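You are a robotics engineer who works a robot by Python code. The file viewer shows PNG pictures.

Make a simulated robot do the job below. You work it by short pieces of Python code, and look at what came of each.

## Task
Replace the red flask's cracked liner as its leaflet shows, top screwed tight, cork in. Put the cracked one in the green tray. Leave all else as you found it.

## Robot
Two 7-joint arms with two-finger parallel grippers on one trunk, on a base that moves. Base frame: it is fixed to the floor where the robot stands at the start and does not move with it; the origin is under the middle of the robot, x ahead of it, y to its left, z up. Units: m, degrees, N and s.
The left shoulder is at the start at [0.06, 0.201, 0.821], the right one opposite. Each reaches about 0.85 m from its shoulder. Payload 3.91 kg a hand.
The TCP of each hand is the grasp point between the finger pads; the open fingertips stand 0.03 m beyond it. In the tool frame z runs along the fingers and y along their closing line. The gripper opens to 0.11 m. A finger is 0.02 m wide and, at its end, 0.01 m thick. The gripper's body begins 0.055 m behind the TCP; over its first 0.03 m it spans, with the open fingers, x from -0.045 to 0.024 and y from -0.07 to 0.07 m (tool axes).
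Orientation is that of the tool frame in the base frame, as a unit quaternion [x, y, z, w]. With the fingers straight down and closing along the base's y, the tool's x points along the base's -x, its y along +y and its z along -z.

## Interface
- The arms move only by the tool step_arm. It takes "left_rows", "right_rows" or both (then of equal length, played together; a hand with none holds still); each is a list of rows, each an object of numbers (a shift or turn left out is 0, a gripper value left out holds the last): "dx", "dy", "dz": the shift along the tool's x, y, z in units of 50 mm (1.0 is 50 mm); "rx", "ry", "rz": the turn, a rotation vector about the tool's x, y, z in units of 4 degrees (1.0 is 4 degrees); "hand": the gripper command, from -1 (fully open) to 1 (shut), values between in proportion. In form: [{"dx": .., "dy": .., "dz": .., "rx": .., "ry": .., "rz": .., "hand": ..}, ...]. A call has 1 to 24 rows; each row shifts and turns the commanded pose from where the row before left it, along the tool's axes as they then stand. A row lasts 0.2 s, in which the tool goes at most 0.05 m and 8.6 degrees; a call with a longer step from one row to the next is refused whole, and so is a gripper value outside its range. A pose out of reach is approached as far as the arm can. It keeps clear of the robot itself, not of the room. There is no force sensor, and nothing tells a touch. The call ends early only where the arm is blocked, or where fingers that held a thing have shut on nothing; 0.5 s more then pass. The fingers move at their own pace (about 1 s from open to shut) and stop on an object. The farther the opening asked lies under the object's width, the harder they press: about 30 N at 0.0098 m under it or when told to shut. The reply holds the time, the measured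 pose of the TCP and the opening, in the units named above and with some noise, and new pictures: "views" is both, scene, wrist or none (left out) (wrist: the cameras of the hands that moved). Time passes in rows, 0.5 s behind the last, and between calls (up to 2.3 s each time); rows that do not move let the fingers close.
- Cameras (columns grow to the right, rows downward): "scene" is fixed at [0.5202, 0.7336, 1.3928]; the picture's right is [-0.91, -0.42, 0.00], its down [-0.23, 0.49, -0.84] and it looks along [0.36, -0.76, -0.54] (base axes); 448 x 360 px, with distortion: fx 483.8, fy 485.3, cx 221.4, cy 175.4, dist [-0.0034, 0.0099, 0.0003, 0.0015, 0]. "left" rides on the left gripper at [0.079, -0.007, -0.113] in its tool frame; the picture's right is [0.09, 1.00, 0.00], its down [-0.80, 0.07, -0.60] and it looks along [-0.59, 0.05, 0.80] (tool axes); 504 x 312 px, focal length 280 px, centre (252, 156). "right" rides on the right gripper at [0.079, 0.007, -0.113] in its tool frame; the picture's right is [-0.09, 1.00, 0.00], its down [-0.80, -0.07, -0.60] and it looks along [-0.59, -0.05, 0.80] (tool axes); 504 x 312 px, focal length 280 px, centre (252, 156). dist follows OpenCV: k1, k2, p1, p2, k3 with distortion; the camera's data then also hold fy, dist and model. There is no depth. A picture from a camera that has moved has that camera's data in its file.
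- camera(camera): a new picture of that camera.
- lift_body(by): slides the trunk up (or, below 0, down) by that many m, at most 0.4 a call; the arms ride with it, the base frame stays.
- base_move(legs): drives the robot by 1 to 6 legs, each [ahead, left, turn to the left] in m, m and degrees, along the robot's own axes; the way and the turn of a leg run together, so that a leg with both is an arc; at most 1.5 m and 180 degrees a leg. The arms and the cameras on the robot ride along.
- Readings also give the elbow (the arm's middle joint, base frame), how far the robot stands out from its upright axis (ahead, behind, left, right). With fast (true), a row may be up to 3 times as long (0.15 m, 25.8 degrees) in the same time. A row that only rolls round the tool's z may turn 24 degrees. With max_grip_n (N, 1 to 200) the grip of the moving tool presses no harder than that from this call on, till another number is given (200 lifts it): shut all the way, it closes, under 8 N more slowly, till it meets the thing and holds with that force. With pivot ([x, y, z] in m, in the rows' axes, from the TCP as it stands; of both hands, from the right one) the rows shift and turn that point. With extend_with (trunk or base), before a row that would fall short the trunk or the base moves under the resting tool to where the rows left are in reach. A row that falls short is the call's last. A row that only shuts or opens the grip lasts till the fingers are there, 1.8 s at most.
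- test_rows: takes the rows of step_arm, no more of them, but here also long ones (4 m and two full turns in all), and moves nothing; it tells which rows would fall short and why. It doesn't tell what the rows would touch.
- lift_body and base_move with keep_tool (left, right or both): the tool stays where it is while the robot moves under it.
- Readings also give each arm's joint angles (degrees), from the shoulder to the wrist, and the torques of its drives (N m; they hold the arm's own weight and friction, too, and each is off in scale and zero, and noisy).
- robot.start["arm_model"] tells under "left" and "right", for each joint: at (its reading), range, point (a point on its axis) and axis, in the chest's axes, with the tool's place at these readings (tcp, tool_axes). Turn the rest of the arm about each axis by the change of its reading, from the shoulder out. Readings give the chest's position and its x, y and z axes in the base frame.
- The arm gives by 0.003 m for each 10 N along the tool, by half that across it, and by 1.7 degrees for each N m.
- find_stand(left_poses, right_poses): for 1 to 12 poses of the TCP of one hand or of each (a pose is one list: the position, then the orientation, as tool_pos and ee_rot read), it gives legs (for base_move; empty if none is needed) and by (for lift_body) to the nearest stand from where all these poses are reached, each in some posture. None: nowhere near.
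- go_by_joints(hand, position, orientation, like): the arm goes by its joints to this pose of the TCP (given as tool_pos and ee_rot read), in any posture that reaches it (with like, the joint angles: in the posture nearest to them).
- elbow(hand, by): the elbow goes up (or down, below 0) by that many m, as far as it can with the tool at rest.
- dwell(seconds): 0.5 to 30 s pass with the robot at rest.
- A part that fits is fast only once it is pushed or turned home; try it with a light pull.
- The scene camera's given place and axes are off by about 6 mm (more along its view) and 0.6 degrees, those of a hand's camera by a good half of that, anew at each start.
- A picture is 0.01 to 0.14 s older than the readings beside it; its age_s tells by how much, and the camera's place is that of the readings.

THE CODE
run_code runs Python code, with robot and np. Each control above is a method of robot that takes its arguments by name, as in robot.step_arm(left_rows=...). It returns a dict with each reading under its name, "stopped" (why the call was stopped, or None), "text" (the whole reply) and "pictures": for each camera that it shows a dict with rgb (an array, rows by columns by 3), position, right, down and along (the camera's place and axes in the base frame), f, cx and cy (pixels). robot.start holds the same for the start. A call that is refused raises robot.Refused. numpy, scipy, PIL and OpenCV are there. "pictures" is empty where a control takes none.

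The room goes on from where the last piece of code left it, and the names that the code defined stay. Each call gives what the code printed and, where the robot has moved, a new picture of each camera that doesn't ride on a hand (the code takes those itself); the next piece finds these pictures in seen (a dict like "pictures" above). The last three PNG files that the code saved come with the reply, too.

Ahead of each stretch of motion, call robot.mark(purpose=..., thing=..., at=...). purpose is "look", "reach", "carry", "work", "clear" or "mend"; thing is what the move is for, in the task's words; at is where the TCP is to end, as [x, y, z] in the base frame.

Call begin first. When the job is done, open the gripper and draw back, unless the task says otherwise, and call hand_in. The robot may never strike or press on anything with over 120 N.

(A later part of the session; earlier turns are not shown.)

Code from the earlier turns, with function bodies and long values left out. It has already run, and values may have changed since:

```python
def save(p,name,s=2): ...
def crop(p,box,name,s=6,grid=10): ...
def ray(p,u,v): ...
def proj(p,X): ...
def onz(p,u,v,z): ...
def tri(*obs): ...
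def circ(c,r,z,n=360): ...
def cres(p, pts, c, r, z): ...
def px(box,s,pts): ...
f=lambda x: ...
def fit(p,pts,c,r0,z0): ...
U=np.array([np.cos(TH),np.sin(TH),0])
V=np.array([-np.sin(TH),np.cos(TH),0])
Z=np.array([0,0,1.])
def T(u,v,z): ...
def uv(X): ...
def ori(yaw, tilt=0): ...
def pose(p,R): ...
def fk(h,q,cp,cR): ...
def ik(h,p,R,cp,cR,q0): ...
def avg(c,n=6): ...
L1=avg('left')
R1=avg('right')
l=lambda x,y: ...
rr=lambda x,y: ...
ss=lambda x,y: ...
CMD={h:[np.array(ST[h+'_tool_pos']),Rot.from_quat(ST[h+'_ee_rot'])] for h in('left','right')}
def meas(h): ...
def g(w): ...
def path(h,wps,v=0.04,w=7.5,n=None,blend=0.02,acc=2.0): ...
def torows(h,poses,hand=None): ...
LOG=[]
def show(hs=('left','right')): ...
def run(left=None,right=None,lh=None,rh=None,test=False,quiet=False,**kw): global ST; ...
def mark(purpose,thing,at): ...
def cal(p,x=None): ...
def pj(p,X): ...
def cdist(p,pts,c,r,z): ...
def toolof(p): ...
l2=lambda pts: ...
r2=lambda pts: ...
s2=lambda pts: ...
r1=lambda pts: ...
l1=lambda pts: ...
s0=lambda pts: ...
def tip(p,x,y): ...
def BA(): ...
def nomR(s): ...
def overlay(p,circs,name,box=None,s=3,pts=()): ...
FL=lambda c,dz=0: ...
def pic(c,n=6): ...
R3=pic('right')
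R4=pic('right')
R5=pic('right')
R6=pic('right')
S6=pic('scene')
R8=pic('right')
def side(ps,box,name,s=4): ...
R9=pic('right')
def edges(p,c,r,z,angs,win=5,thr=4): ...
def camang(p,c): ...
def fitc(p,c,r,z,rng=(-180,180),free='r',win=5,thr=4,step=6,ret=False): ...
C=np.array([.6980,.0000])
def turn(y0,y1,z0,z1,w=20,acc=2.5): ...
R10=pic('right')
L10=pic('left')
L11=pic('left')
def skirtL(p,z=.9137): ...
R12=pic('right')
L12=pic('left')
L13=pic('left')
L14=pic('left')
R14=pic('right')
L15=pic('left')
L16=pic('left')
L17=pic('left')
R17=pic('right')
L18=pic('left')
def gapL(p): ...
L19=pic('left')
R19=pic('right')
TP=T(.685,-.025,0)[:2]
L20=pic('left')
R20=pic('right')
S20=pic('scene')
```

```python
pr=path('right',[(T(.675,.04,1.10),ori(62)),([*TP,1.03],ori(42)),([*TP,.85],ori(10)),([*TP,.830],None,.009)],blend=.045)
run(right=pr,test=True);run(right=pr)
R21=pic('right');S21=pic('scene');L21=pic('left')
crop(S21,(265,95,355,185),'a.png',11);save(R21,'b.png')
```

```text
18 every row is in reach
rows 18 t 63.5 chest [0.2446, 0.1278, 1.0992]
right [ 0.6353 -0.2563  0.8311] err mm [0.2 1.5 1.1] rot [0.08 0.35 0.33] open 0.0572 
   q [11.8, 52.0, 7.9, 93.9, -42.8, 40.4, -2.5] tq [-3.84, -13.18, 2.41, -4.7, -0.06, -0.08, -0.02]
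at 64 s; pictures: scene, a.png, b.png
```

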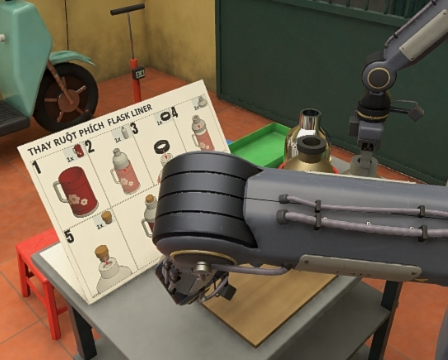

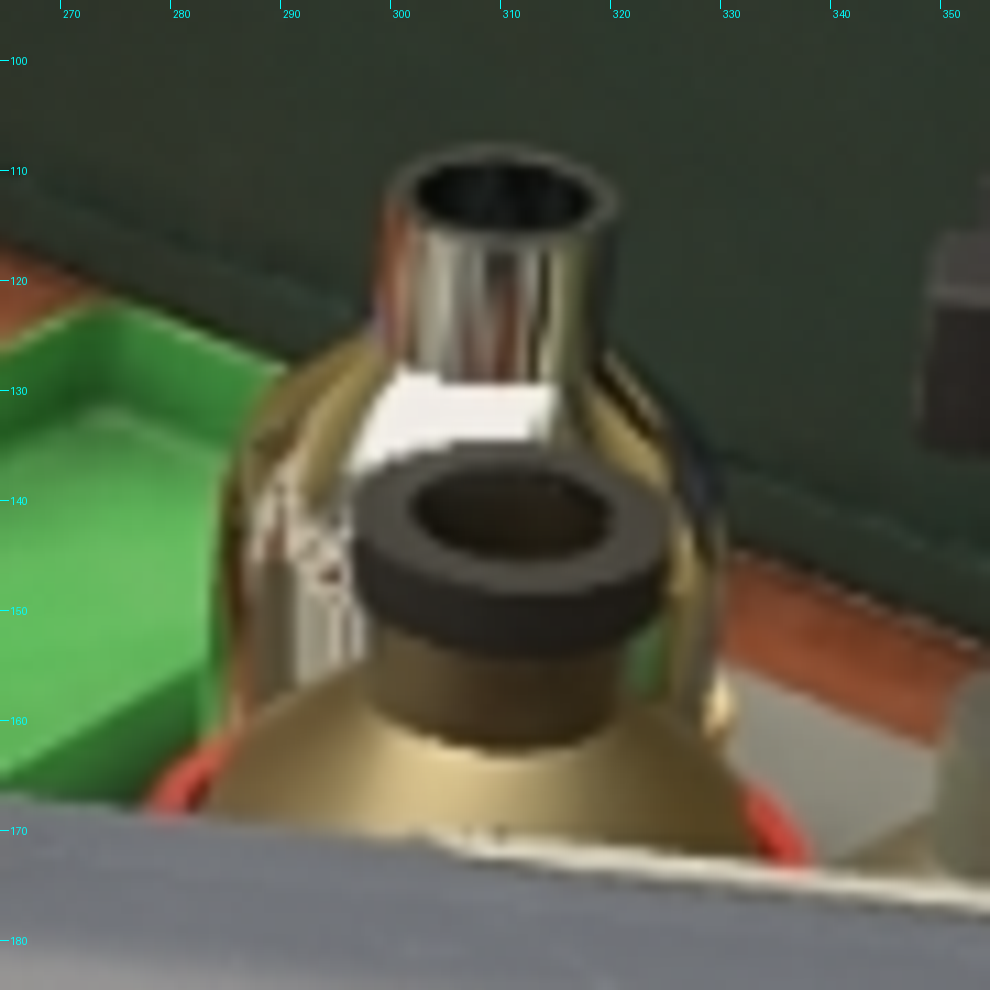

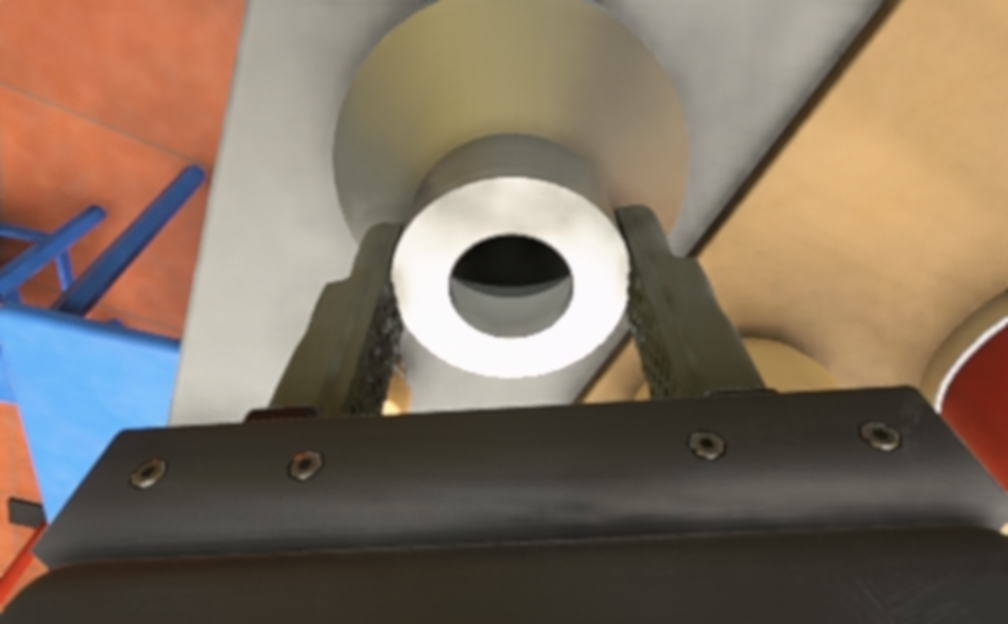

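```python
q=lambda pts:px((265,95),11,pts); c0=np.array([.6973,.0004]); Sc=cal(S21)
print('ring top',fit(Sc,q([(349,510),(400,565),(520,592),(630,572),(671,520),(510,440)]),c0,.025,.99))
print('ring bot',fit(Sc,q([(352,595),(410,642),(510,660),(610,645),(662,605)]),c0,.025,.98))
print('neck bot',fit(Sc,q([(372,705),(420,740),(500,753),(580,742),(622,712)]),c0,.02,.96))
mark('reach','rubber ring',[*C,1.008])
pr=[(*CMD['right'],g(.078))]
run(right=pr); R22=pic('right'); print(fitc(R21,TP,.0302,.826,free='z',win=8),fitc(R22,TP,.0302,.826,free='z',win=8))
pr=path('right',[([*TP,.88],None,.03),([*TP,1.0],ori(0)),(T(.675,.05,1.06),ori(-8)),([*C,1.06],ori(-20)),([*C,1.035],None,.02)],blend=.03)
run(right=pr)
R23=pic('right');S23=pic('scene')
overlay(R23,[(C,.025,.991),(C,.053,.93)],'a.png',(140,0,420,220),5)
```

```text
ring top (array([0.0252, 0.9904, 0.0004]), np.float64(0.0002562586290438193))
ring bot (array([0.0251, 0.9781, 0.0003]), np.float64(0.0005797598063290652))
neck bot (array([0.0211, 0.9588, 0.0003]), np.float64(0.0005302097448709325))
rows 1 t 64.9 chest [0.2446, 0.1279, 1.0992]
right [ 0.6359 -0.256   0.8325] err mm [0.8 1.8 2.5] rot [ 0.36 -0.2   0.33] open 0.0782 
   q [11.9, 51.9, 8.0, 94.0, -42.7, 39.9, -2.6] tq [-4.47, -12.57, 2.09, -4.92, -0.02, -0.04, 0.05]
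(array([ 0.6336, -0.2574]), 0.0302, np.float64(0.825), 61, 0.13) (array([ 0.6335, -0.2568]), 0.0302, np.float64(0.8232), 61, 0.09)
rows 16 t 68.7 chest [0.2442, 0.1302, 1.1008]
right [0.697  0.0038 1.0381] err mm [-1.   3.8  3.1] rot [0.25 0.07 0.19] open 0.0782 
   q [-24.2, 45.9, 14.8, 81.4, -28.6, 68.8, 49.8] tq [-3.08, -12.47, 2.41, -6.95, 0.01, -0.05, -0.02]
at 69 s; pictures: scene, a.png
```

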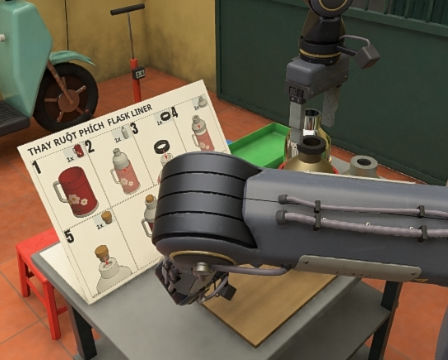

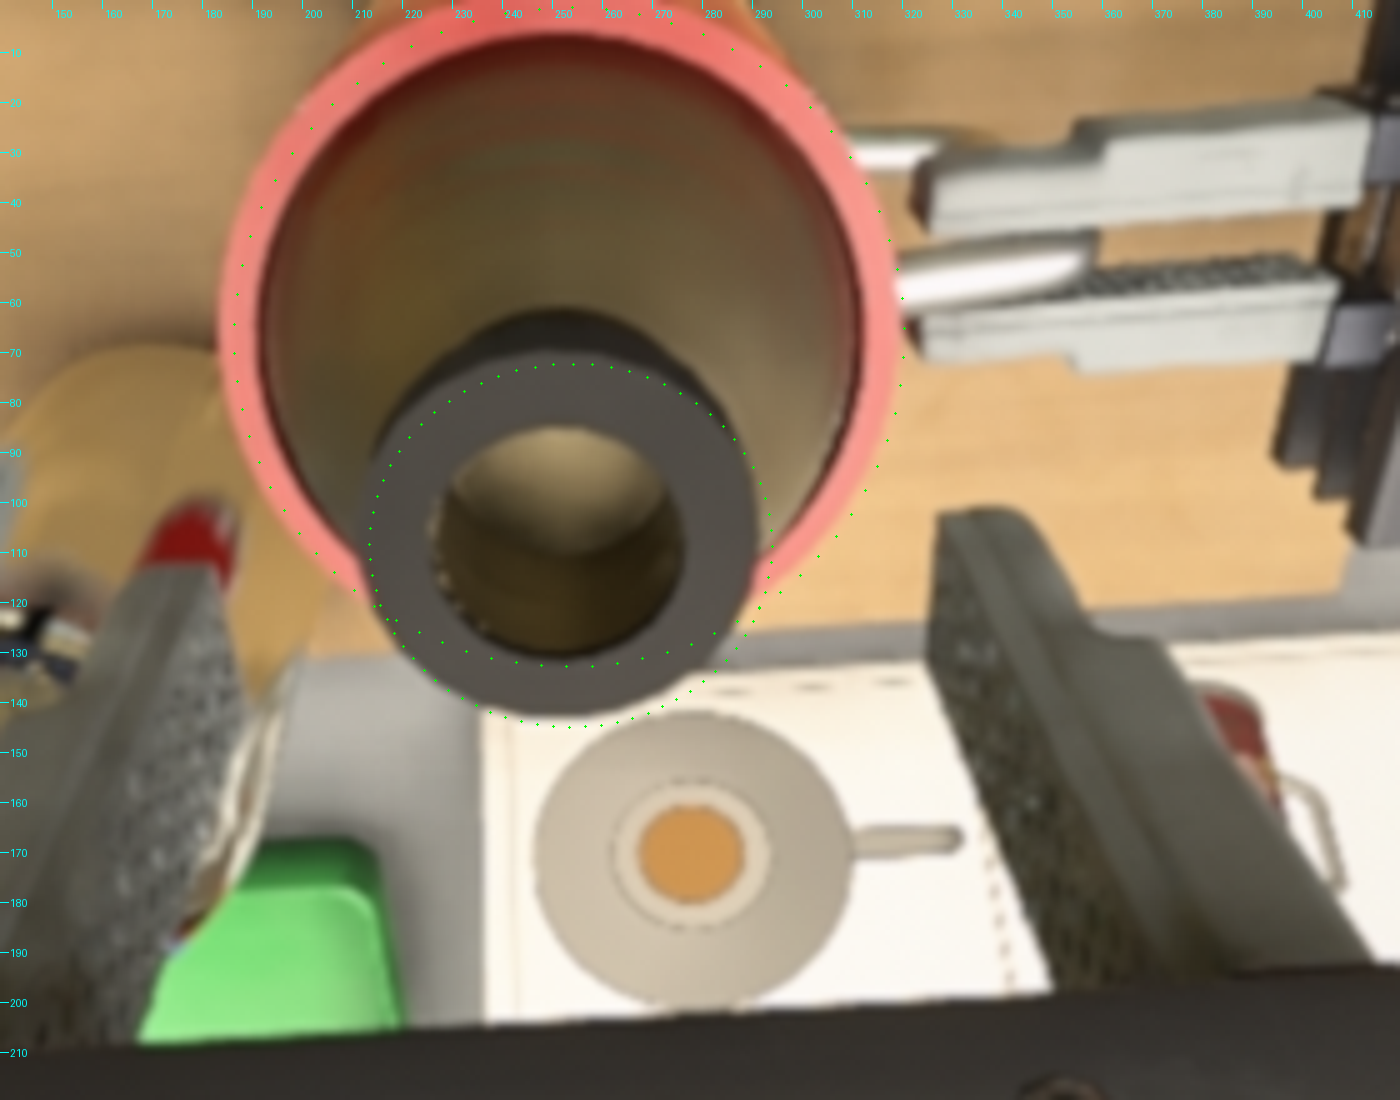

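```python
BIAS=np.array([1.3,0.65])
def rel(p,o):
    t,R=p['tool']; d=R.inv().apply(np.r_[o[0],o[2]]-t)*1000; d[:2]-=BIAS; w=t+R.apply(d/1000)
    return f"r {o[1]} tool-rel {d.round(1)} cmd-frame {w.round(4)} n {o[3]} res {o[4]}"
c1=C+[-.002,-.001]
for fr in 'rz':
    print('ring out',rel(R23,fitc(R23,c1,.0251,.988,[(-40,40),(115,245)],fr,4)))
    print('ring in',rel(R23,fitc(R23,c1,.016,.988,(-180,180),fr,4)))
    print('rim in',rel(R23,fitc(R23,c1,.048,.928,(-130,130),fr,4)))
    print('rim out',rel(R23,fitc(R23,c1,.054,.928,[(-130,-50),(50,130)],fr,4)))
print(fitc(L21,C+[0,.002],.053,.927,[(-70,-35),(35,70)],'z',5,step=3))
print(((R23['rep'][0]-R23['tool'][0])*1000).round(1))
for p in(R3,R4,R5,R23): print(fitc(p,np.array([.8985,-.0442]),.0135,.8026,win=6))
```

```text
ring out r 0.0256 tool-rel [-1.3 -2.2 47. ] cmd-frame [ 0.6985 -0.0025  0.988 ] n 35 res 0.07
ring in r 0.0161 tool-rel [-1.4 -2.2 47. ] cmd-frame [ 0.6986 -0.0025  0.988 ] n 61 res 0.18
rim in r 0.0486 tool-rel [ -0.2  -1.9 107. ] cmd-frame [ 0.6975 -0.0019  0.928 ] n 44 res 0.08
rim out r 0.0541 tool-rel [ -0.1  -2.1 107. ] cmd-frame [ 0.6974 -0.0021  0.928 ] n 28 res 0.12
ring out r 0.0251 tool-rel [ 0.2 -2.1 44.1] cmd-frame [ 0.6971 -0.0019  0.9909] n 35 res 0.07
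ring in r 0.016 tool-rel [-0.9 -2.2 46. ] cmd-frame [ 0.6981 -0.0023  0.989 ] n 61 res 0.18
rim in r 0.048 tool-rel [  0.8  -1.9 104.1] cmd-frame [ 0.6966 -0.0015  0.9309] n 44 res 0.08
rim out r 0.054 tool-rel [  0.1  -2.1 106.5] cmd-frame [ 0.6972 -0.002   0.9285] n 28 res 0.12
(array([0.6976, 0.0031]), 0.053, np.float64(0.923), 14, 0.13)
[-0.3  2.2  3.4]
(array([ 0.8984, -0.0456]), np.float64(0.0187), 0.8026, 61, 0.65)
(array([ 0.899 , -0.0456]), np.float64(0.0187), 0.8026, 61, 0.66)
(array([ 0.8941, -0.0445]), np.float64(0.0229), 0.8026, 40, 0.61)
(array([ 0.8981, -0.0478]), np.float64(0.0186), 0.8026, 61, 0.68)
at 69 s; pictures: none, as the robot has not moved
```

```python
CMD['right'][0]=CMD['right'][0]+np.array([.0002,.0022,.0025])
pr=path('right',[([*C,1.010],None)],v=.012)
run(right=pr,rh=g(.066),quiet=True)
R24=pic('right');S24=pic('scene')
print('ring',rel(R24,fitc(R24,C,.0256,.9904,[(-40,40),(115,245)],'z',4)),rel(R24,fitc(R24,C,.0486,.9305,(-120,120),'z',4)))
run(right=[(*CMD['right'],1.0)],max_grip_n=20)
R25=pic('right')
mark('work','rubber ring',[*C,1.04])
run(right=path('right',[([*C,1.04],None)],v=.008))
R26=pic('right');S26=pic('scene')
side([S24,S26],(270,95,350,185),'a.png',9);side([R25,R26],(150,0,400,210),'b.png',3)
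```

```text
ring r 0.0256 tool-rel [ 0.2  0.3 19.9] cmd-frame [0.6979 0.0004 0.9901] n 36 res 0.12 r 0.0486 tool-rel [ 1.3  0.5 80.6] cmd-frame [0.6969 0.001  0.9294] n 40 res 0.07
rows 1 t 71.2 chest [0.2443, 0.1302, 1.1008]
right [0.6975 0.0004 1.0116] err mm [-0.5  0.4  1.6] rot [ 0.34 -0.06  0.19] open 0.0506 
   q [-23.5, 47.6, 13.9, 83.4, -29.5, 64.8, 50.2] tq [-3.78, -12.59, 2.38, -6.73, 0.04, -0.04, 0.08]
rows 6 t 72.6 chest [0.2442, 0.1302, 1.1008]
right [ 0.6982 -0.0016  1.041 ] err mm [ 0.2 -1.6  1. ] rot [ 0.34 -0.06  0.19] open 0.0506 
   q [-24.2, 45.5, 14.5, 81.3, -28.2, 69.0, 49.2] tq [-3.99, -11.53, 2.55, -7.46, 0.08, 0.06, -0.02]
at 73 s; pictures: scene, a.png, b.png
```

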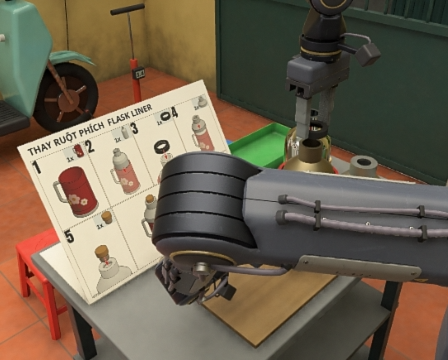

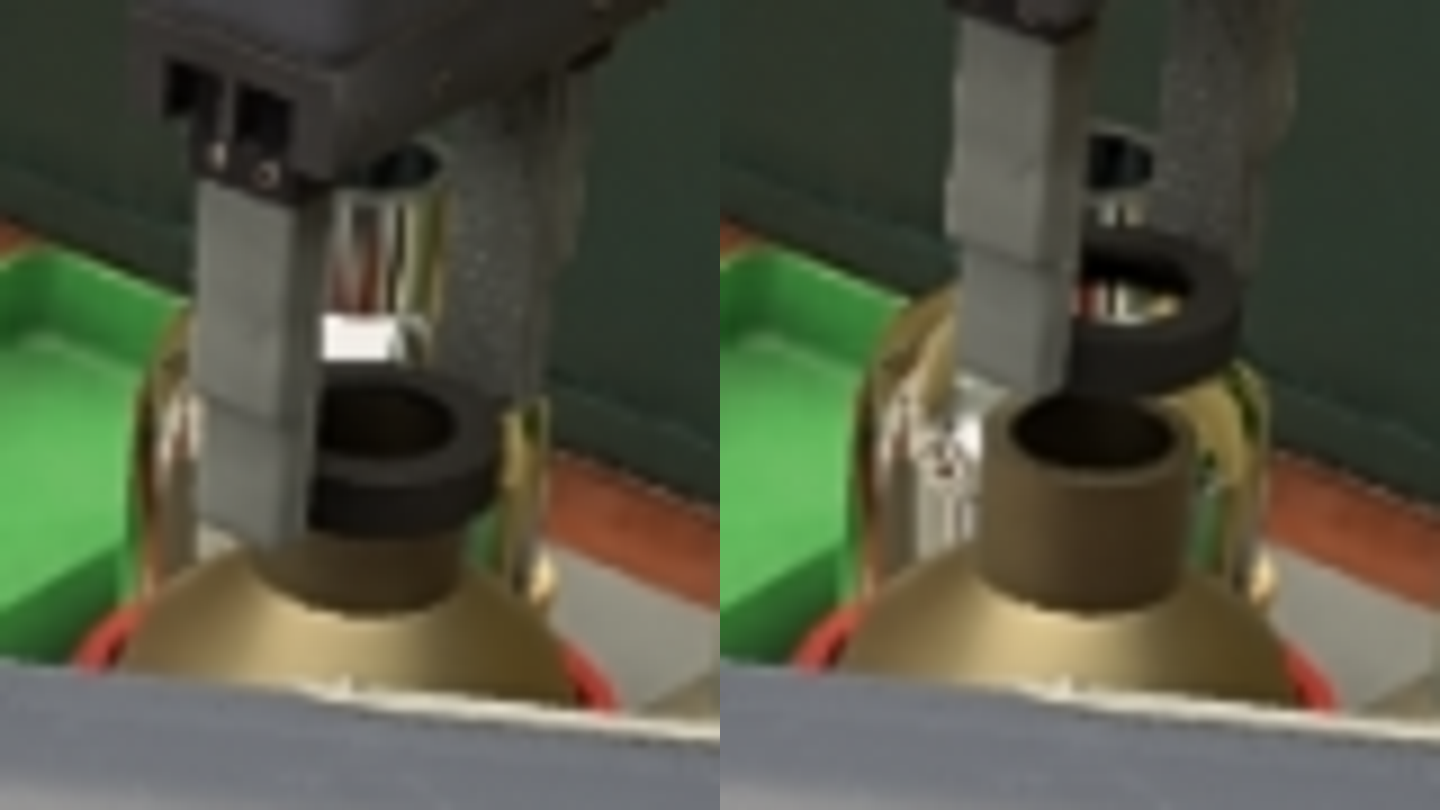

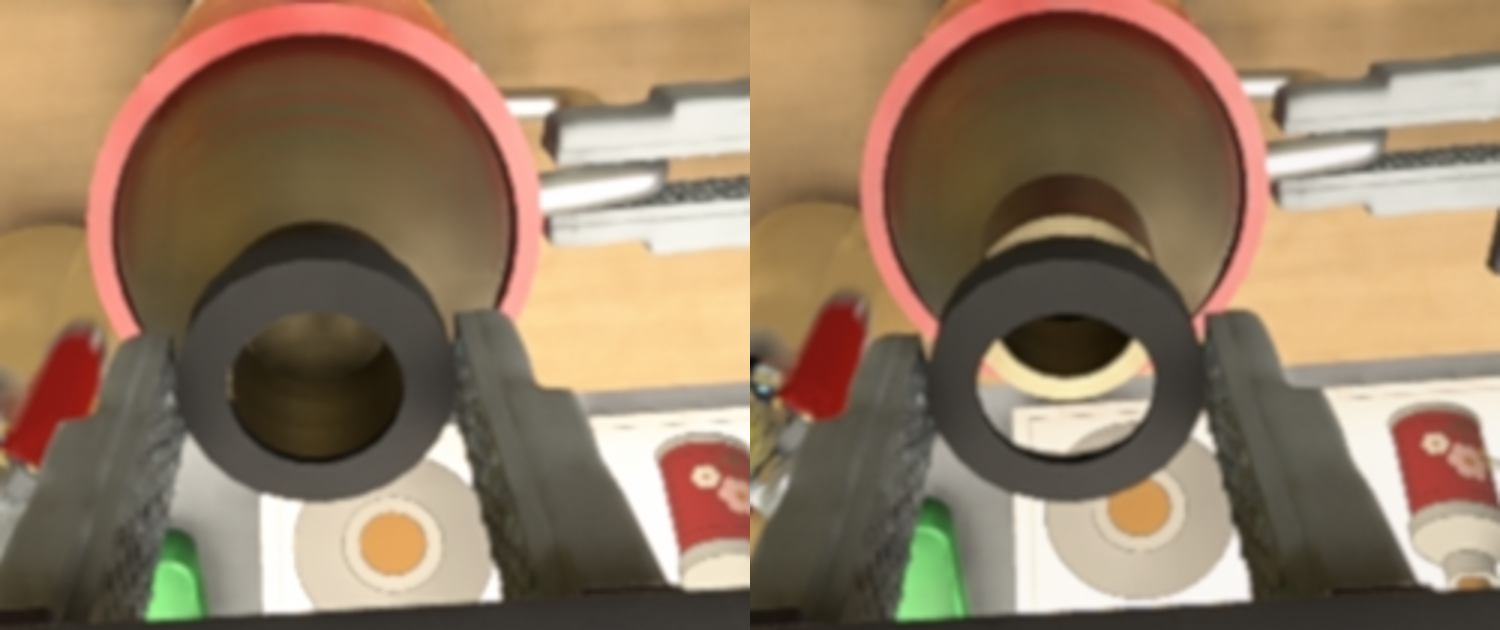

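```python
print('ring in hand',rel(R26,fitc(R26,C,.0162,1.02,(-180,180),'z',4)),rel(R25,fitc(R25,C,.0162,.99,(-180,180),'z',4)))
RP=T(.582,.0,0)[:2]
mark('carry','rubber ring',[*RP,.775])
pr=path('right',[(T(.645,.2,1.05),None,.025),(T(.59,.04,1.03),None),([*RP,.93],None),([*RP,.795],None),([*RP,.775],None,.009)],blend=.045)
run(right=pr,test=True);run(right=pr)
R27=pic('right');S27=pic('scene');L27=pic('left')
crop(S27,(265,95,355,185),'a.png',11);save(R27,'b.png')
```

```text
ring in hand r 0.0162 tool-rel [-3.4 -0.2 26.1] cmd-frame [ 0.7011 -0.0014  1.0139] n 61 res 0.73 r 0.0162 tool-rel [-1.1 -0.  20.9] cmd-frame [ 0.6991 -0.0004  0.9891] n 61 res 0.13
17 every row is in reach
rows 17 t 76.5 chest [0.2441, 0.1298, 1.1008]
right [ 0.5465 -0.1978  0.7754] err mm [-0.4  1.3  0.4] rot [0.36 0.05 0.19] open 0.0506 
   q [-0.3, 55.3, -9.6, 113.6, -51.0, 15.2, 44.8] tq [-3.4, -10.62, 1.23, -1.87, -0.04, -0.08, 0.04]
at 76 s; pictures: scene, a.png, b.png
```

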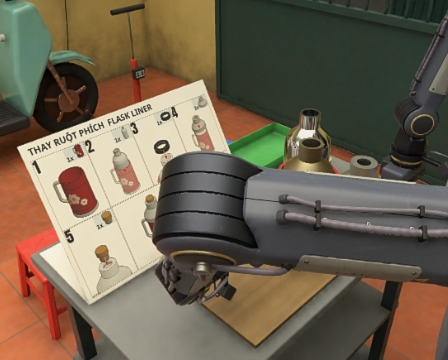

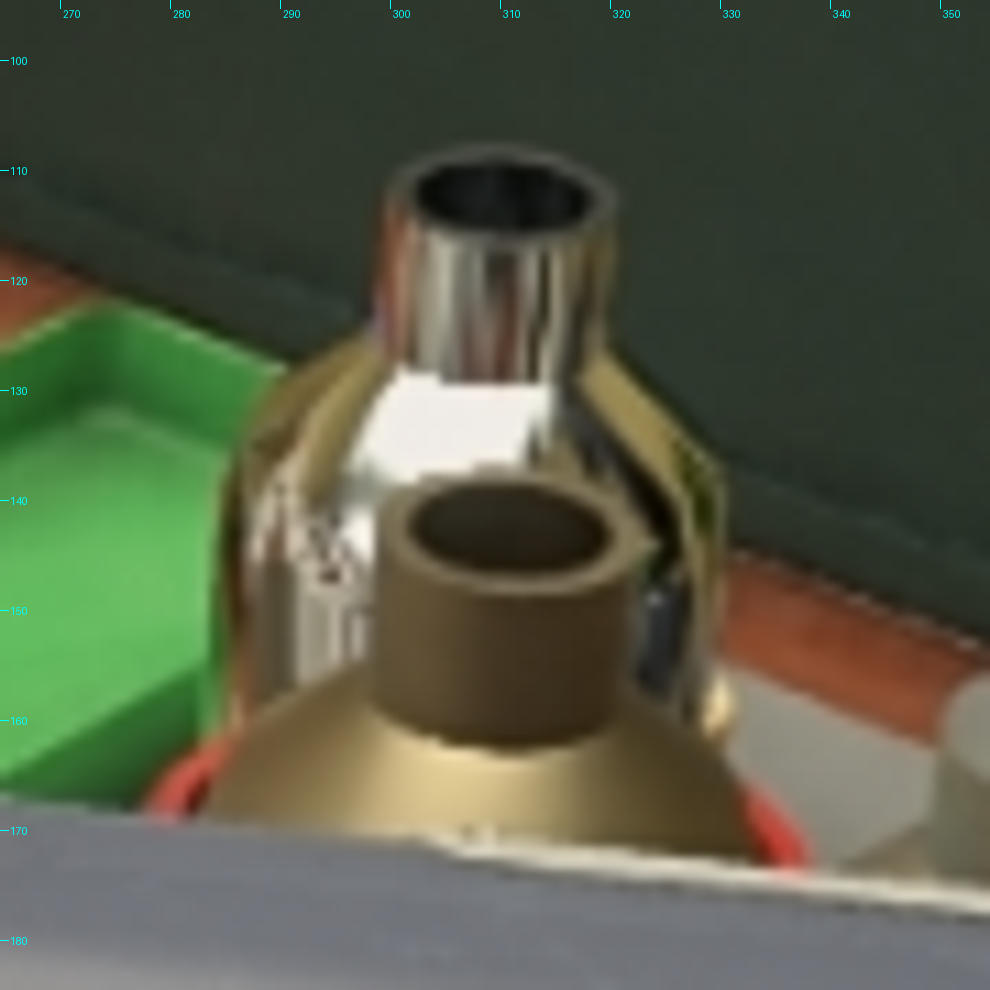

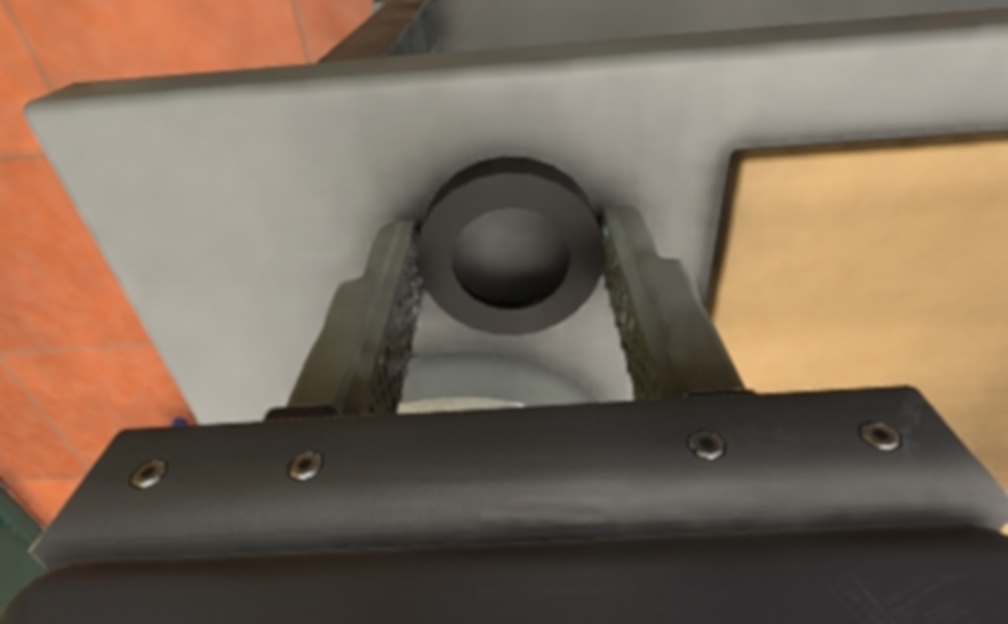

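```python
Sc=cal(S27)
print('liner top',fit(Sc,q([(375,522),(420,575),(515,594),(605,578),(643,535)]),c0,.021,.99),fit(Sc,q([(406,525),(510,481),(616,530),(512,574)]),c0,.016,.99))
TL=27; RL=ori(-20,TL); zd=RL.apply([0,0,1])
G=np.array([*C,.9765]); PL=G-0.018*zd
TR=T(.952,.01,0)[:2]
print(robot.test_rows(right_rows=torows('right',[(PL,RL),(PL+Z*.245,RL),(np.r_[TR,1.2]-.018*zd,RL),(np.r_[TR,.962]-.018*zd,RL)]))['text'])
mark('reach','cracked liner',PL)
run(right=[(*CMD['right'],g(.066))],quiet=True); R28=pic('right')
pr=path('right',[([*RP,.82],None,.025),([*RP,.96],ori(-20,8)),(T(.60,.09,1.05),ori(-20,16)),(PL-zd*.065,ori(-20,25)),(PL-zd*.03,RL,.02),(PL,RL,.012)],blend=.03)
run(right=pr)
R29=pic('right');S29=pic('scene')
overlay(R29,[(C,.021,.9875),(C,.016,.9875),(C,.0486,.930)],'a.png',(140,0,420,220),5)
side([R27,R28],(150,0,400,210),'b.png',3);crop(S29,(265,95,355,185),'c.png',9)
```

```text
liner top (array([0.021 , 0.9876, 0.0004]), np.float64(0.00046847644979085626)) (array([ 0.0159,  0.9881, -0.0002]), np.float64(0.0005618376797485551))
right hand would fall short: row 3, 4 (row 3: joint 4 at its end (1 is at the shoulder); short by 0.037 m and 0.0 degrees; another posture of the arm reaches the last pose; with extend_with the robot looks for a place from which the rows are in reach)
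rows 19 t 82.0 chest [0.2459, 0.1297, 1.1009]
right [0.6891 0.003  0.9926] err mm [-1.2  0.2  0.1] rot [0.08 0.1  0.  ] open 0.0664 
   q [-35.6, 41.5, 3.9, 105.4, -61.2, 39.6, 84.6] tq [-3.11, -10.43, 1.68, -6.16, -0.35, -0.12, 0.03]
at 82 s; pictures: scene, a.png, b.png, c.png
```

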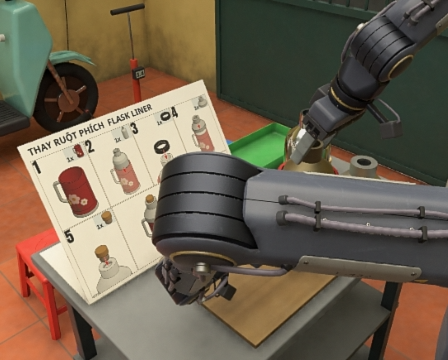

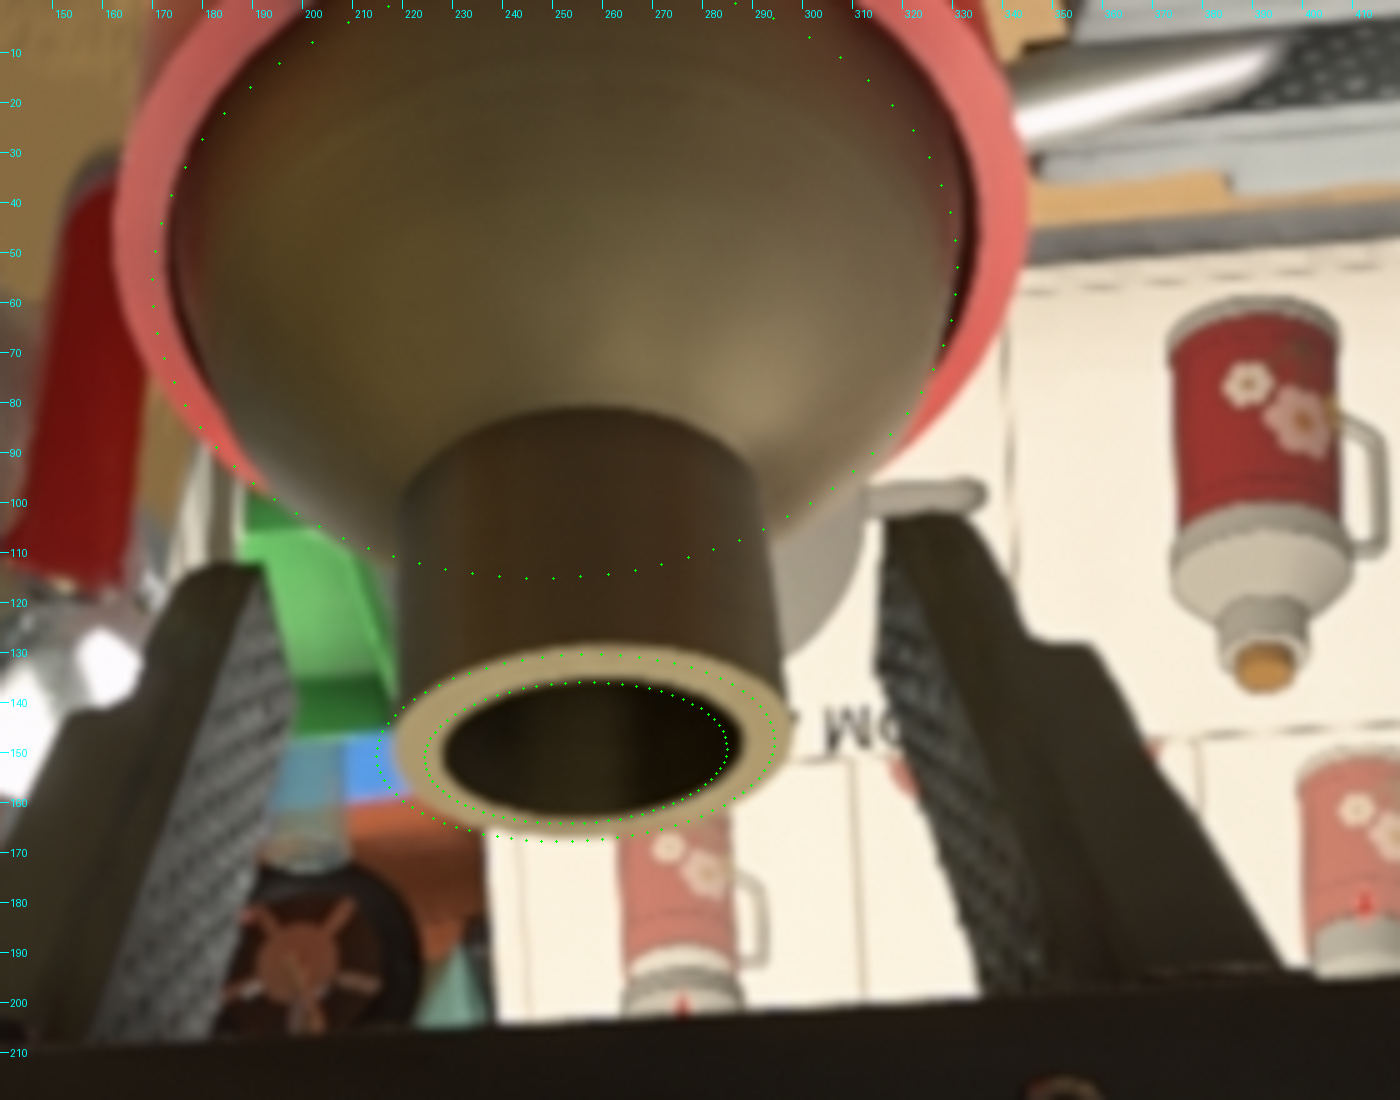

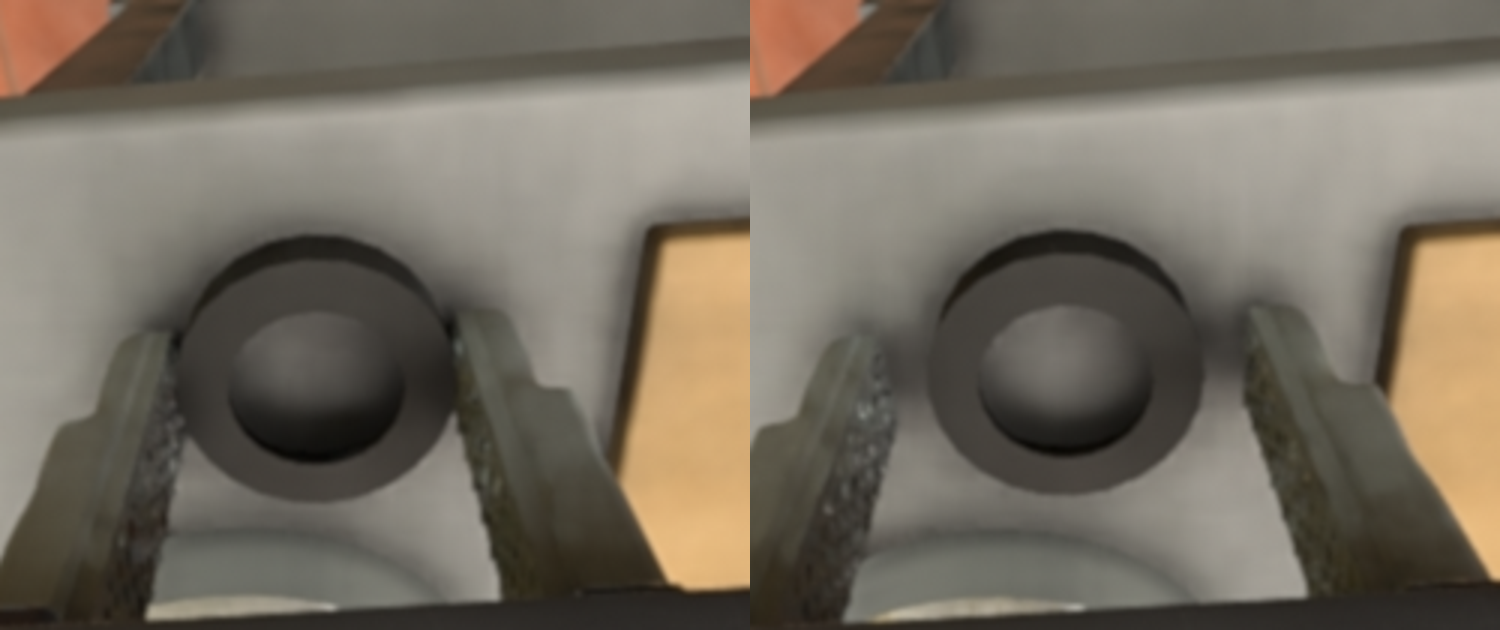

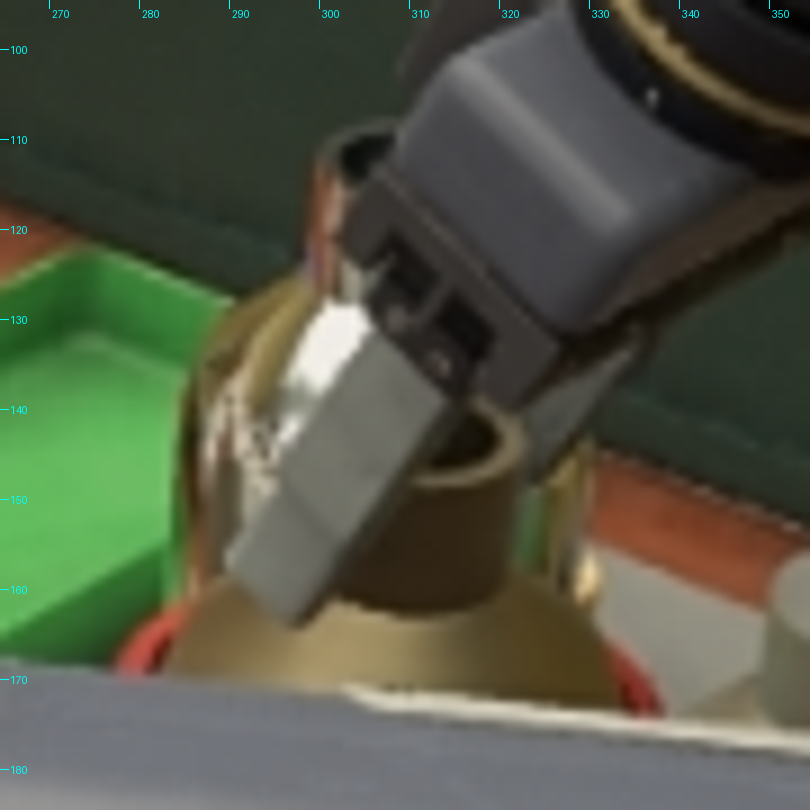

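```python
print(rel(R29,fitc(R29,C,.016,.9875,free='z')),rel(R29,fitc(R29,C,.0486,.93,[(-130,-55),(55,130)],free='z')))
PL=PL+V*.0011
run(right=[(PL,RL),(PL,RL,1.0)],max_grip_n=20)
R30=pic('right')
off=-.018*zd
WT=[(T(.82,.05,1.21)+off,None),(T(.935,.015,1.07)+off,None),(np.r_[TR,1.02]+off,None,.025),(np.r_[TR,.985]+off,None,.02)]
print(robot.test_rows(right_rows=torows('right',[(PL+Z*.245,RL)]+[(a[0],RL) for a in WT]+[(np.r_[TR,.958]+off,RL)]))['text'])
mark('carry','cracked liner',np.r_[TR,.962]+off)
run(right=path('right',[(PL+Z*.02,None,.008),(PL+Z*.21,None,.025)],blend=0))
R31=pic('right');S31=pic('scene');L31=pic('left');show(['left'])
side([R30,R31],(150,0,400,210),'b.png',3);overlay(S31,[(C,.046,.7605+.21),(C,.0486,.93),(C,.021,.9875+.21)],'a.png',(255,0,375,190),6);save(L31,'c.png')
```

```text
r 0.016 tool-rel [-6.9  1.1  9.9] cmd-frame [0.7007 0.0002 0.9869] n 61 res 0.08 r 0.0486 tool-rel [23.   1.6 59.4] cmd-frame [0.6969 0.0021 0.9292] n 21 res 0.37
rows 2 t 83.9 chest [0.2459, 0.1297, 1.1008]
right [0.6892 0.0043 0.9931] err mm [-1.5  0.5  0.6] rot [ 0.08 -0.04 -0.12] open 0.0417 
   q [-35.7, 41.5, 3.8, 105.5, -61.3, 39.4, 84.9] tq [-3.06, -10.33, 1.6, -7.27, -0.3, 0.01, -0.06]
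every row is in reach
rows 13 t 86.9 chest [0.2458, 0.1297, 1.1008]
right [0.6889 0.0028 1.2036] err mm [-1.8 -1.   1.1] rot [0.08 0.1  0.  ] open 0.0416 
   q [-36.7, 27.0, 13.2, 84.6, -41.8, 69.7, 58.9] tq [-3.35, -9.27, 2.06, -10.19, -0.51, -0.44, 0.07]
left [0.7309 0.0912 0.8812] err mm [-0.5 -0.2  1.2] rot [-0.07  0.25  0.19] open 0.0117 
   q [38.5, 71.2, 18.7, 83.8, 43.0, 73.1, -147.4] tq [-4.88, -17.11, 4.1, -0.25, 0.42, 0.52, -0.01]
at 87 s; pictures: scene, b.png, a.png, c.png
```

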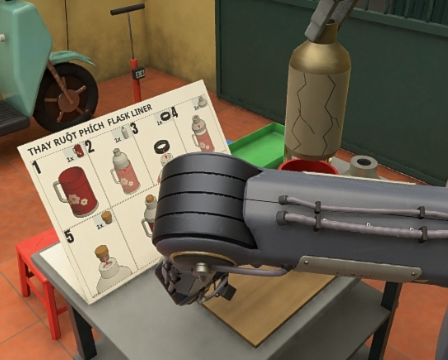

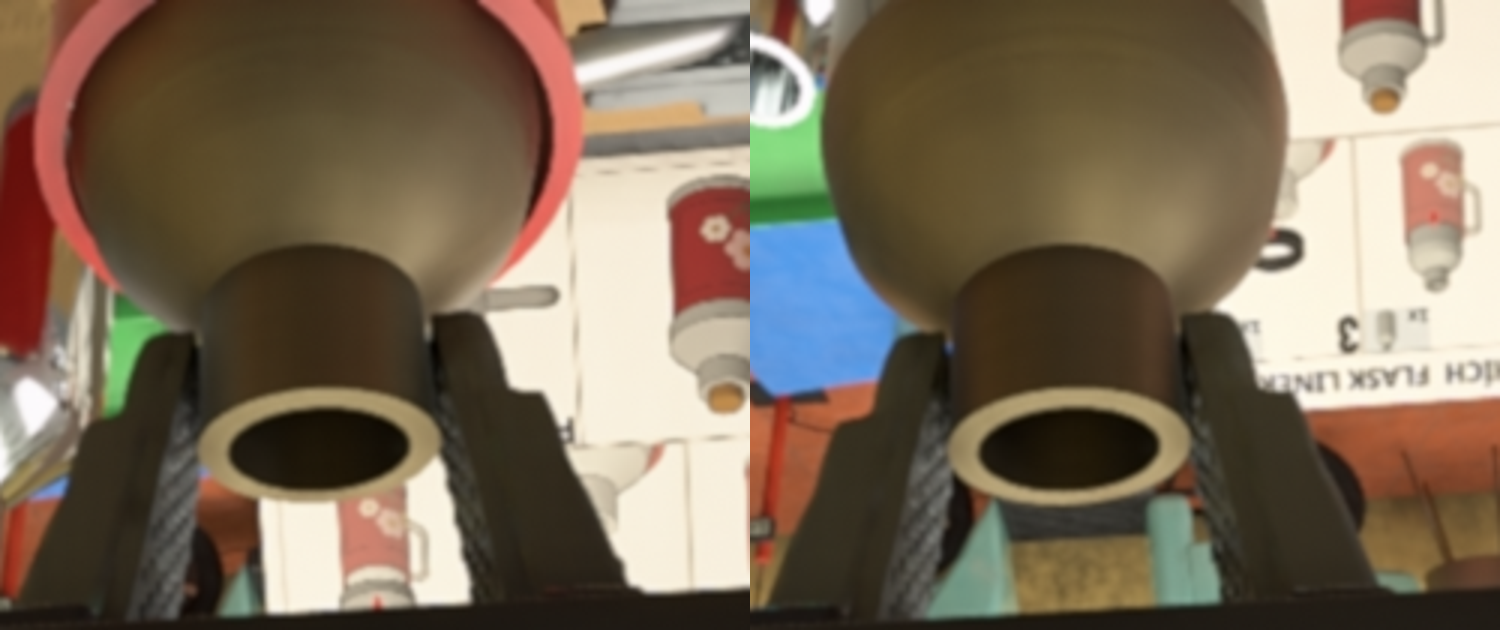

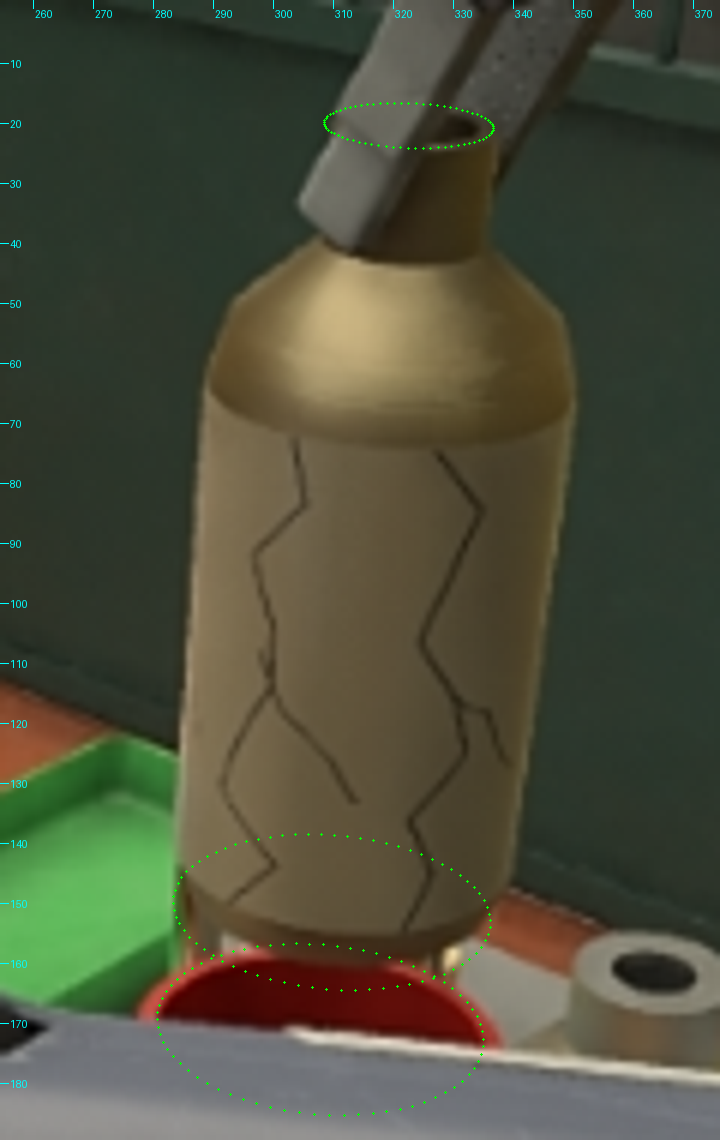

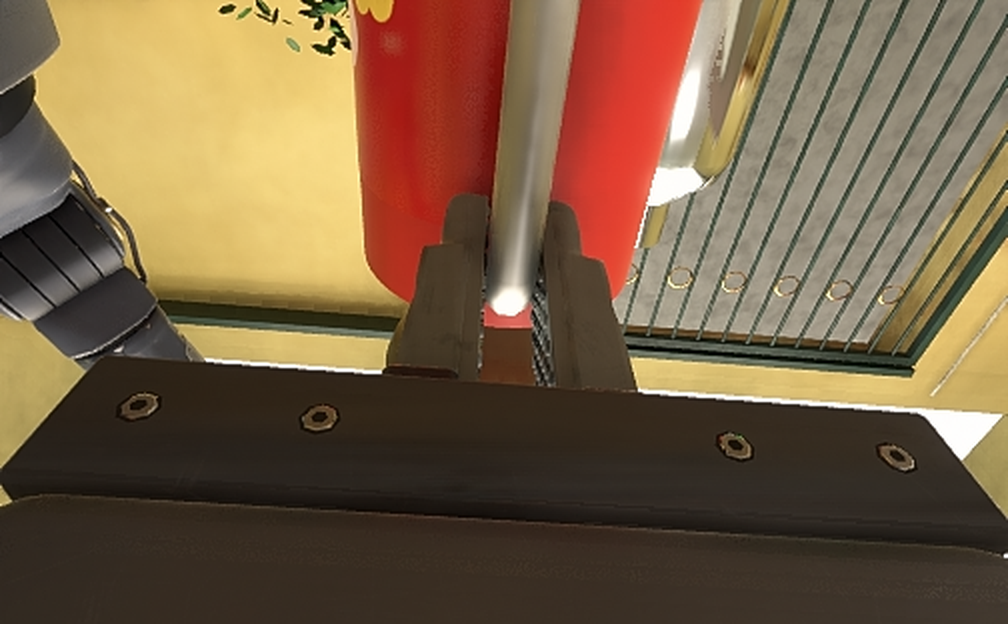

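```python
for a in [(262,129.5),(265,172),(214,152),(312,148)]: print(uv(onz(cal(R1),*a,.773)))
print(uv(onz(cal(L1),*l1([(400,485)])[0],.773)),uv(onz(cal(L1),*l1([(300,768)])[0],.773)))
TR=T(.954,.01,0)[:2]
WT=[(T(.82,.05,1.21)+off,None),(T(.94,.015,1.07)+off,None),(np.r_[TR,1.02]+off,None,.025),(np.r_[TR,.972]+off,None,.015)]
pr=path('right',[(PL+Z*.25+U*.02,None)]+WT,v=.03,blend=.03)
run(right=pr,test=True);run(right=pr)
R32=pic('right');S32=pic('scene')
overlay(S32,[(TR,.038,.9875-.9765+.972-.227),(TR,.021,.983)],'a.png',(210,50,310,190),7);save(R32,'b.png')
```

```text
[0.8884 0.0243 0.773 ]
[1.0326 0.0245 0.773 ]
[ 0.9499 -0.1123  0.773 ]
[0.9579 0.1572 0.773 ]
[0.8876 0.0068 0.773 ] [ 1.0245 -0.0698  0.773 ]
23 every row is in reach
rows 23 t 92.0 chest [0.2455, 0.1282, 1.1006]
right [ 0.8912 -0.3146  0.9888] err mm [-1.  -0.5  0.8] rot [ 0.13  0.2  -0.11] open 0.0416 
   q [0.9, 64.6, 10.9, 40.3, -36.7, 52.3, 13.7] tq [-5.27, -18.34, 2.2, -9.75, -0.08, -0.81, -0.03]
at 92 s; pictures: scene, a.png, b.png
```

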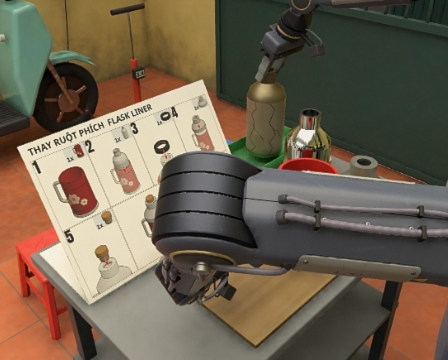

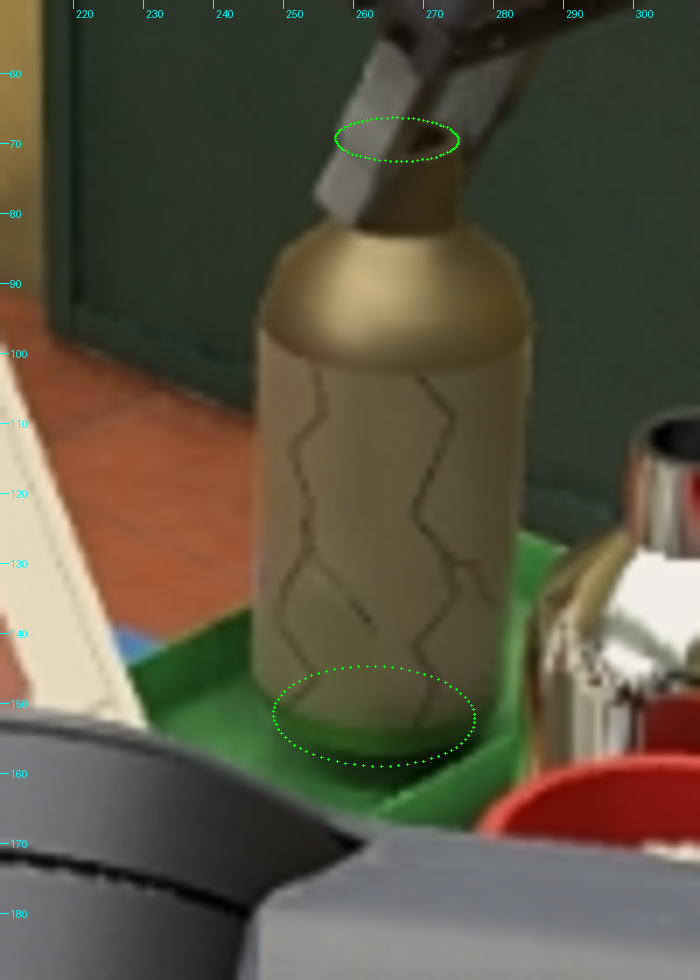

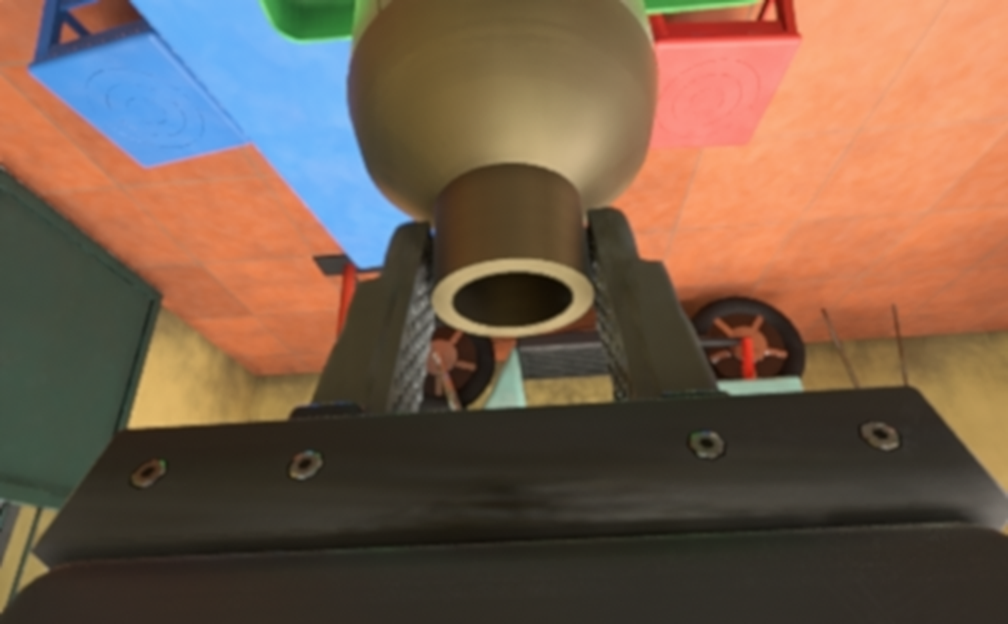

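```python
run(right=path('right',[(np.r_[TR,.9605]+off,None)],v=.004))
R33=pic('right');S33=pic('scene')
side([S32,S33],(230,50,300,175),'a.png',8);side([R32,R33],(150,0,400,210),'b.png',3)
```

```text
rows 5 t 93.5 chest [0.2455, 0.1282, 1.1006]
right [ 0.8916 -0.3134  0.9769] err mm [-0.6  0.7  0.4] rot [ 0.13  0.2  -0.11] open 0.0416 
   q [1.2, 65.3, 10.5, 41.2, -36.8, 50.7, 14.3] tq [-5.78, -17.48, 1.92, -9.45, -0.12, -0.74, -0.02]
at 93 s; pictures: scene, a.png, b.png
```

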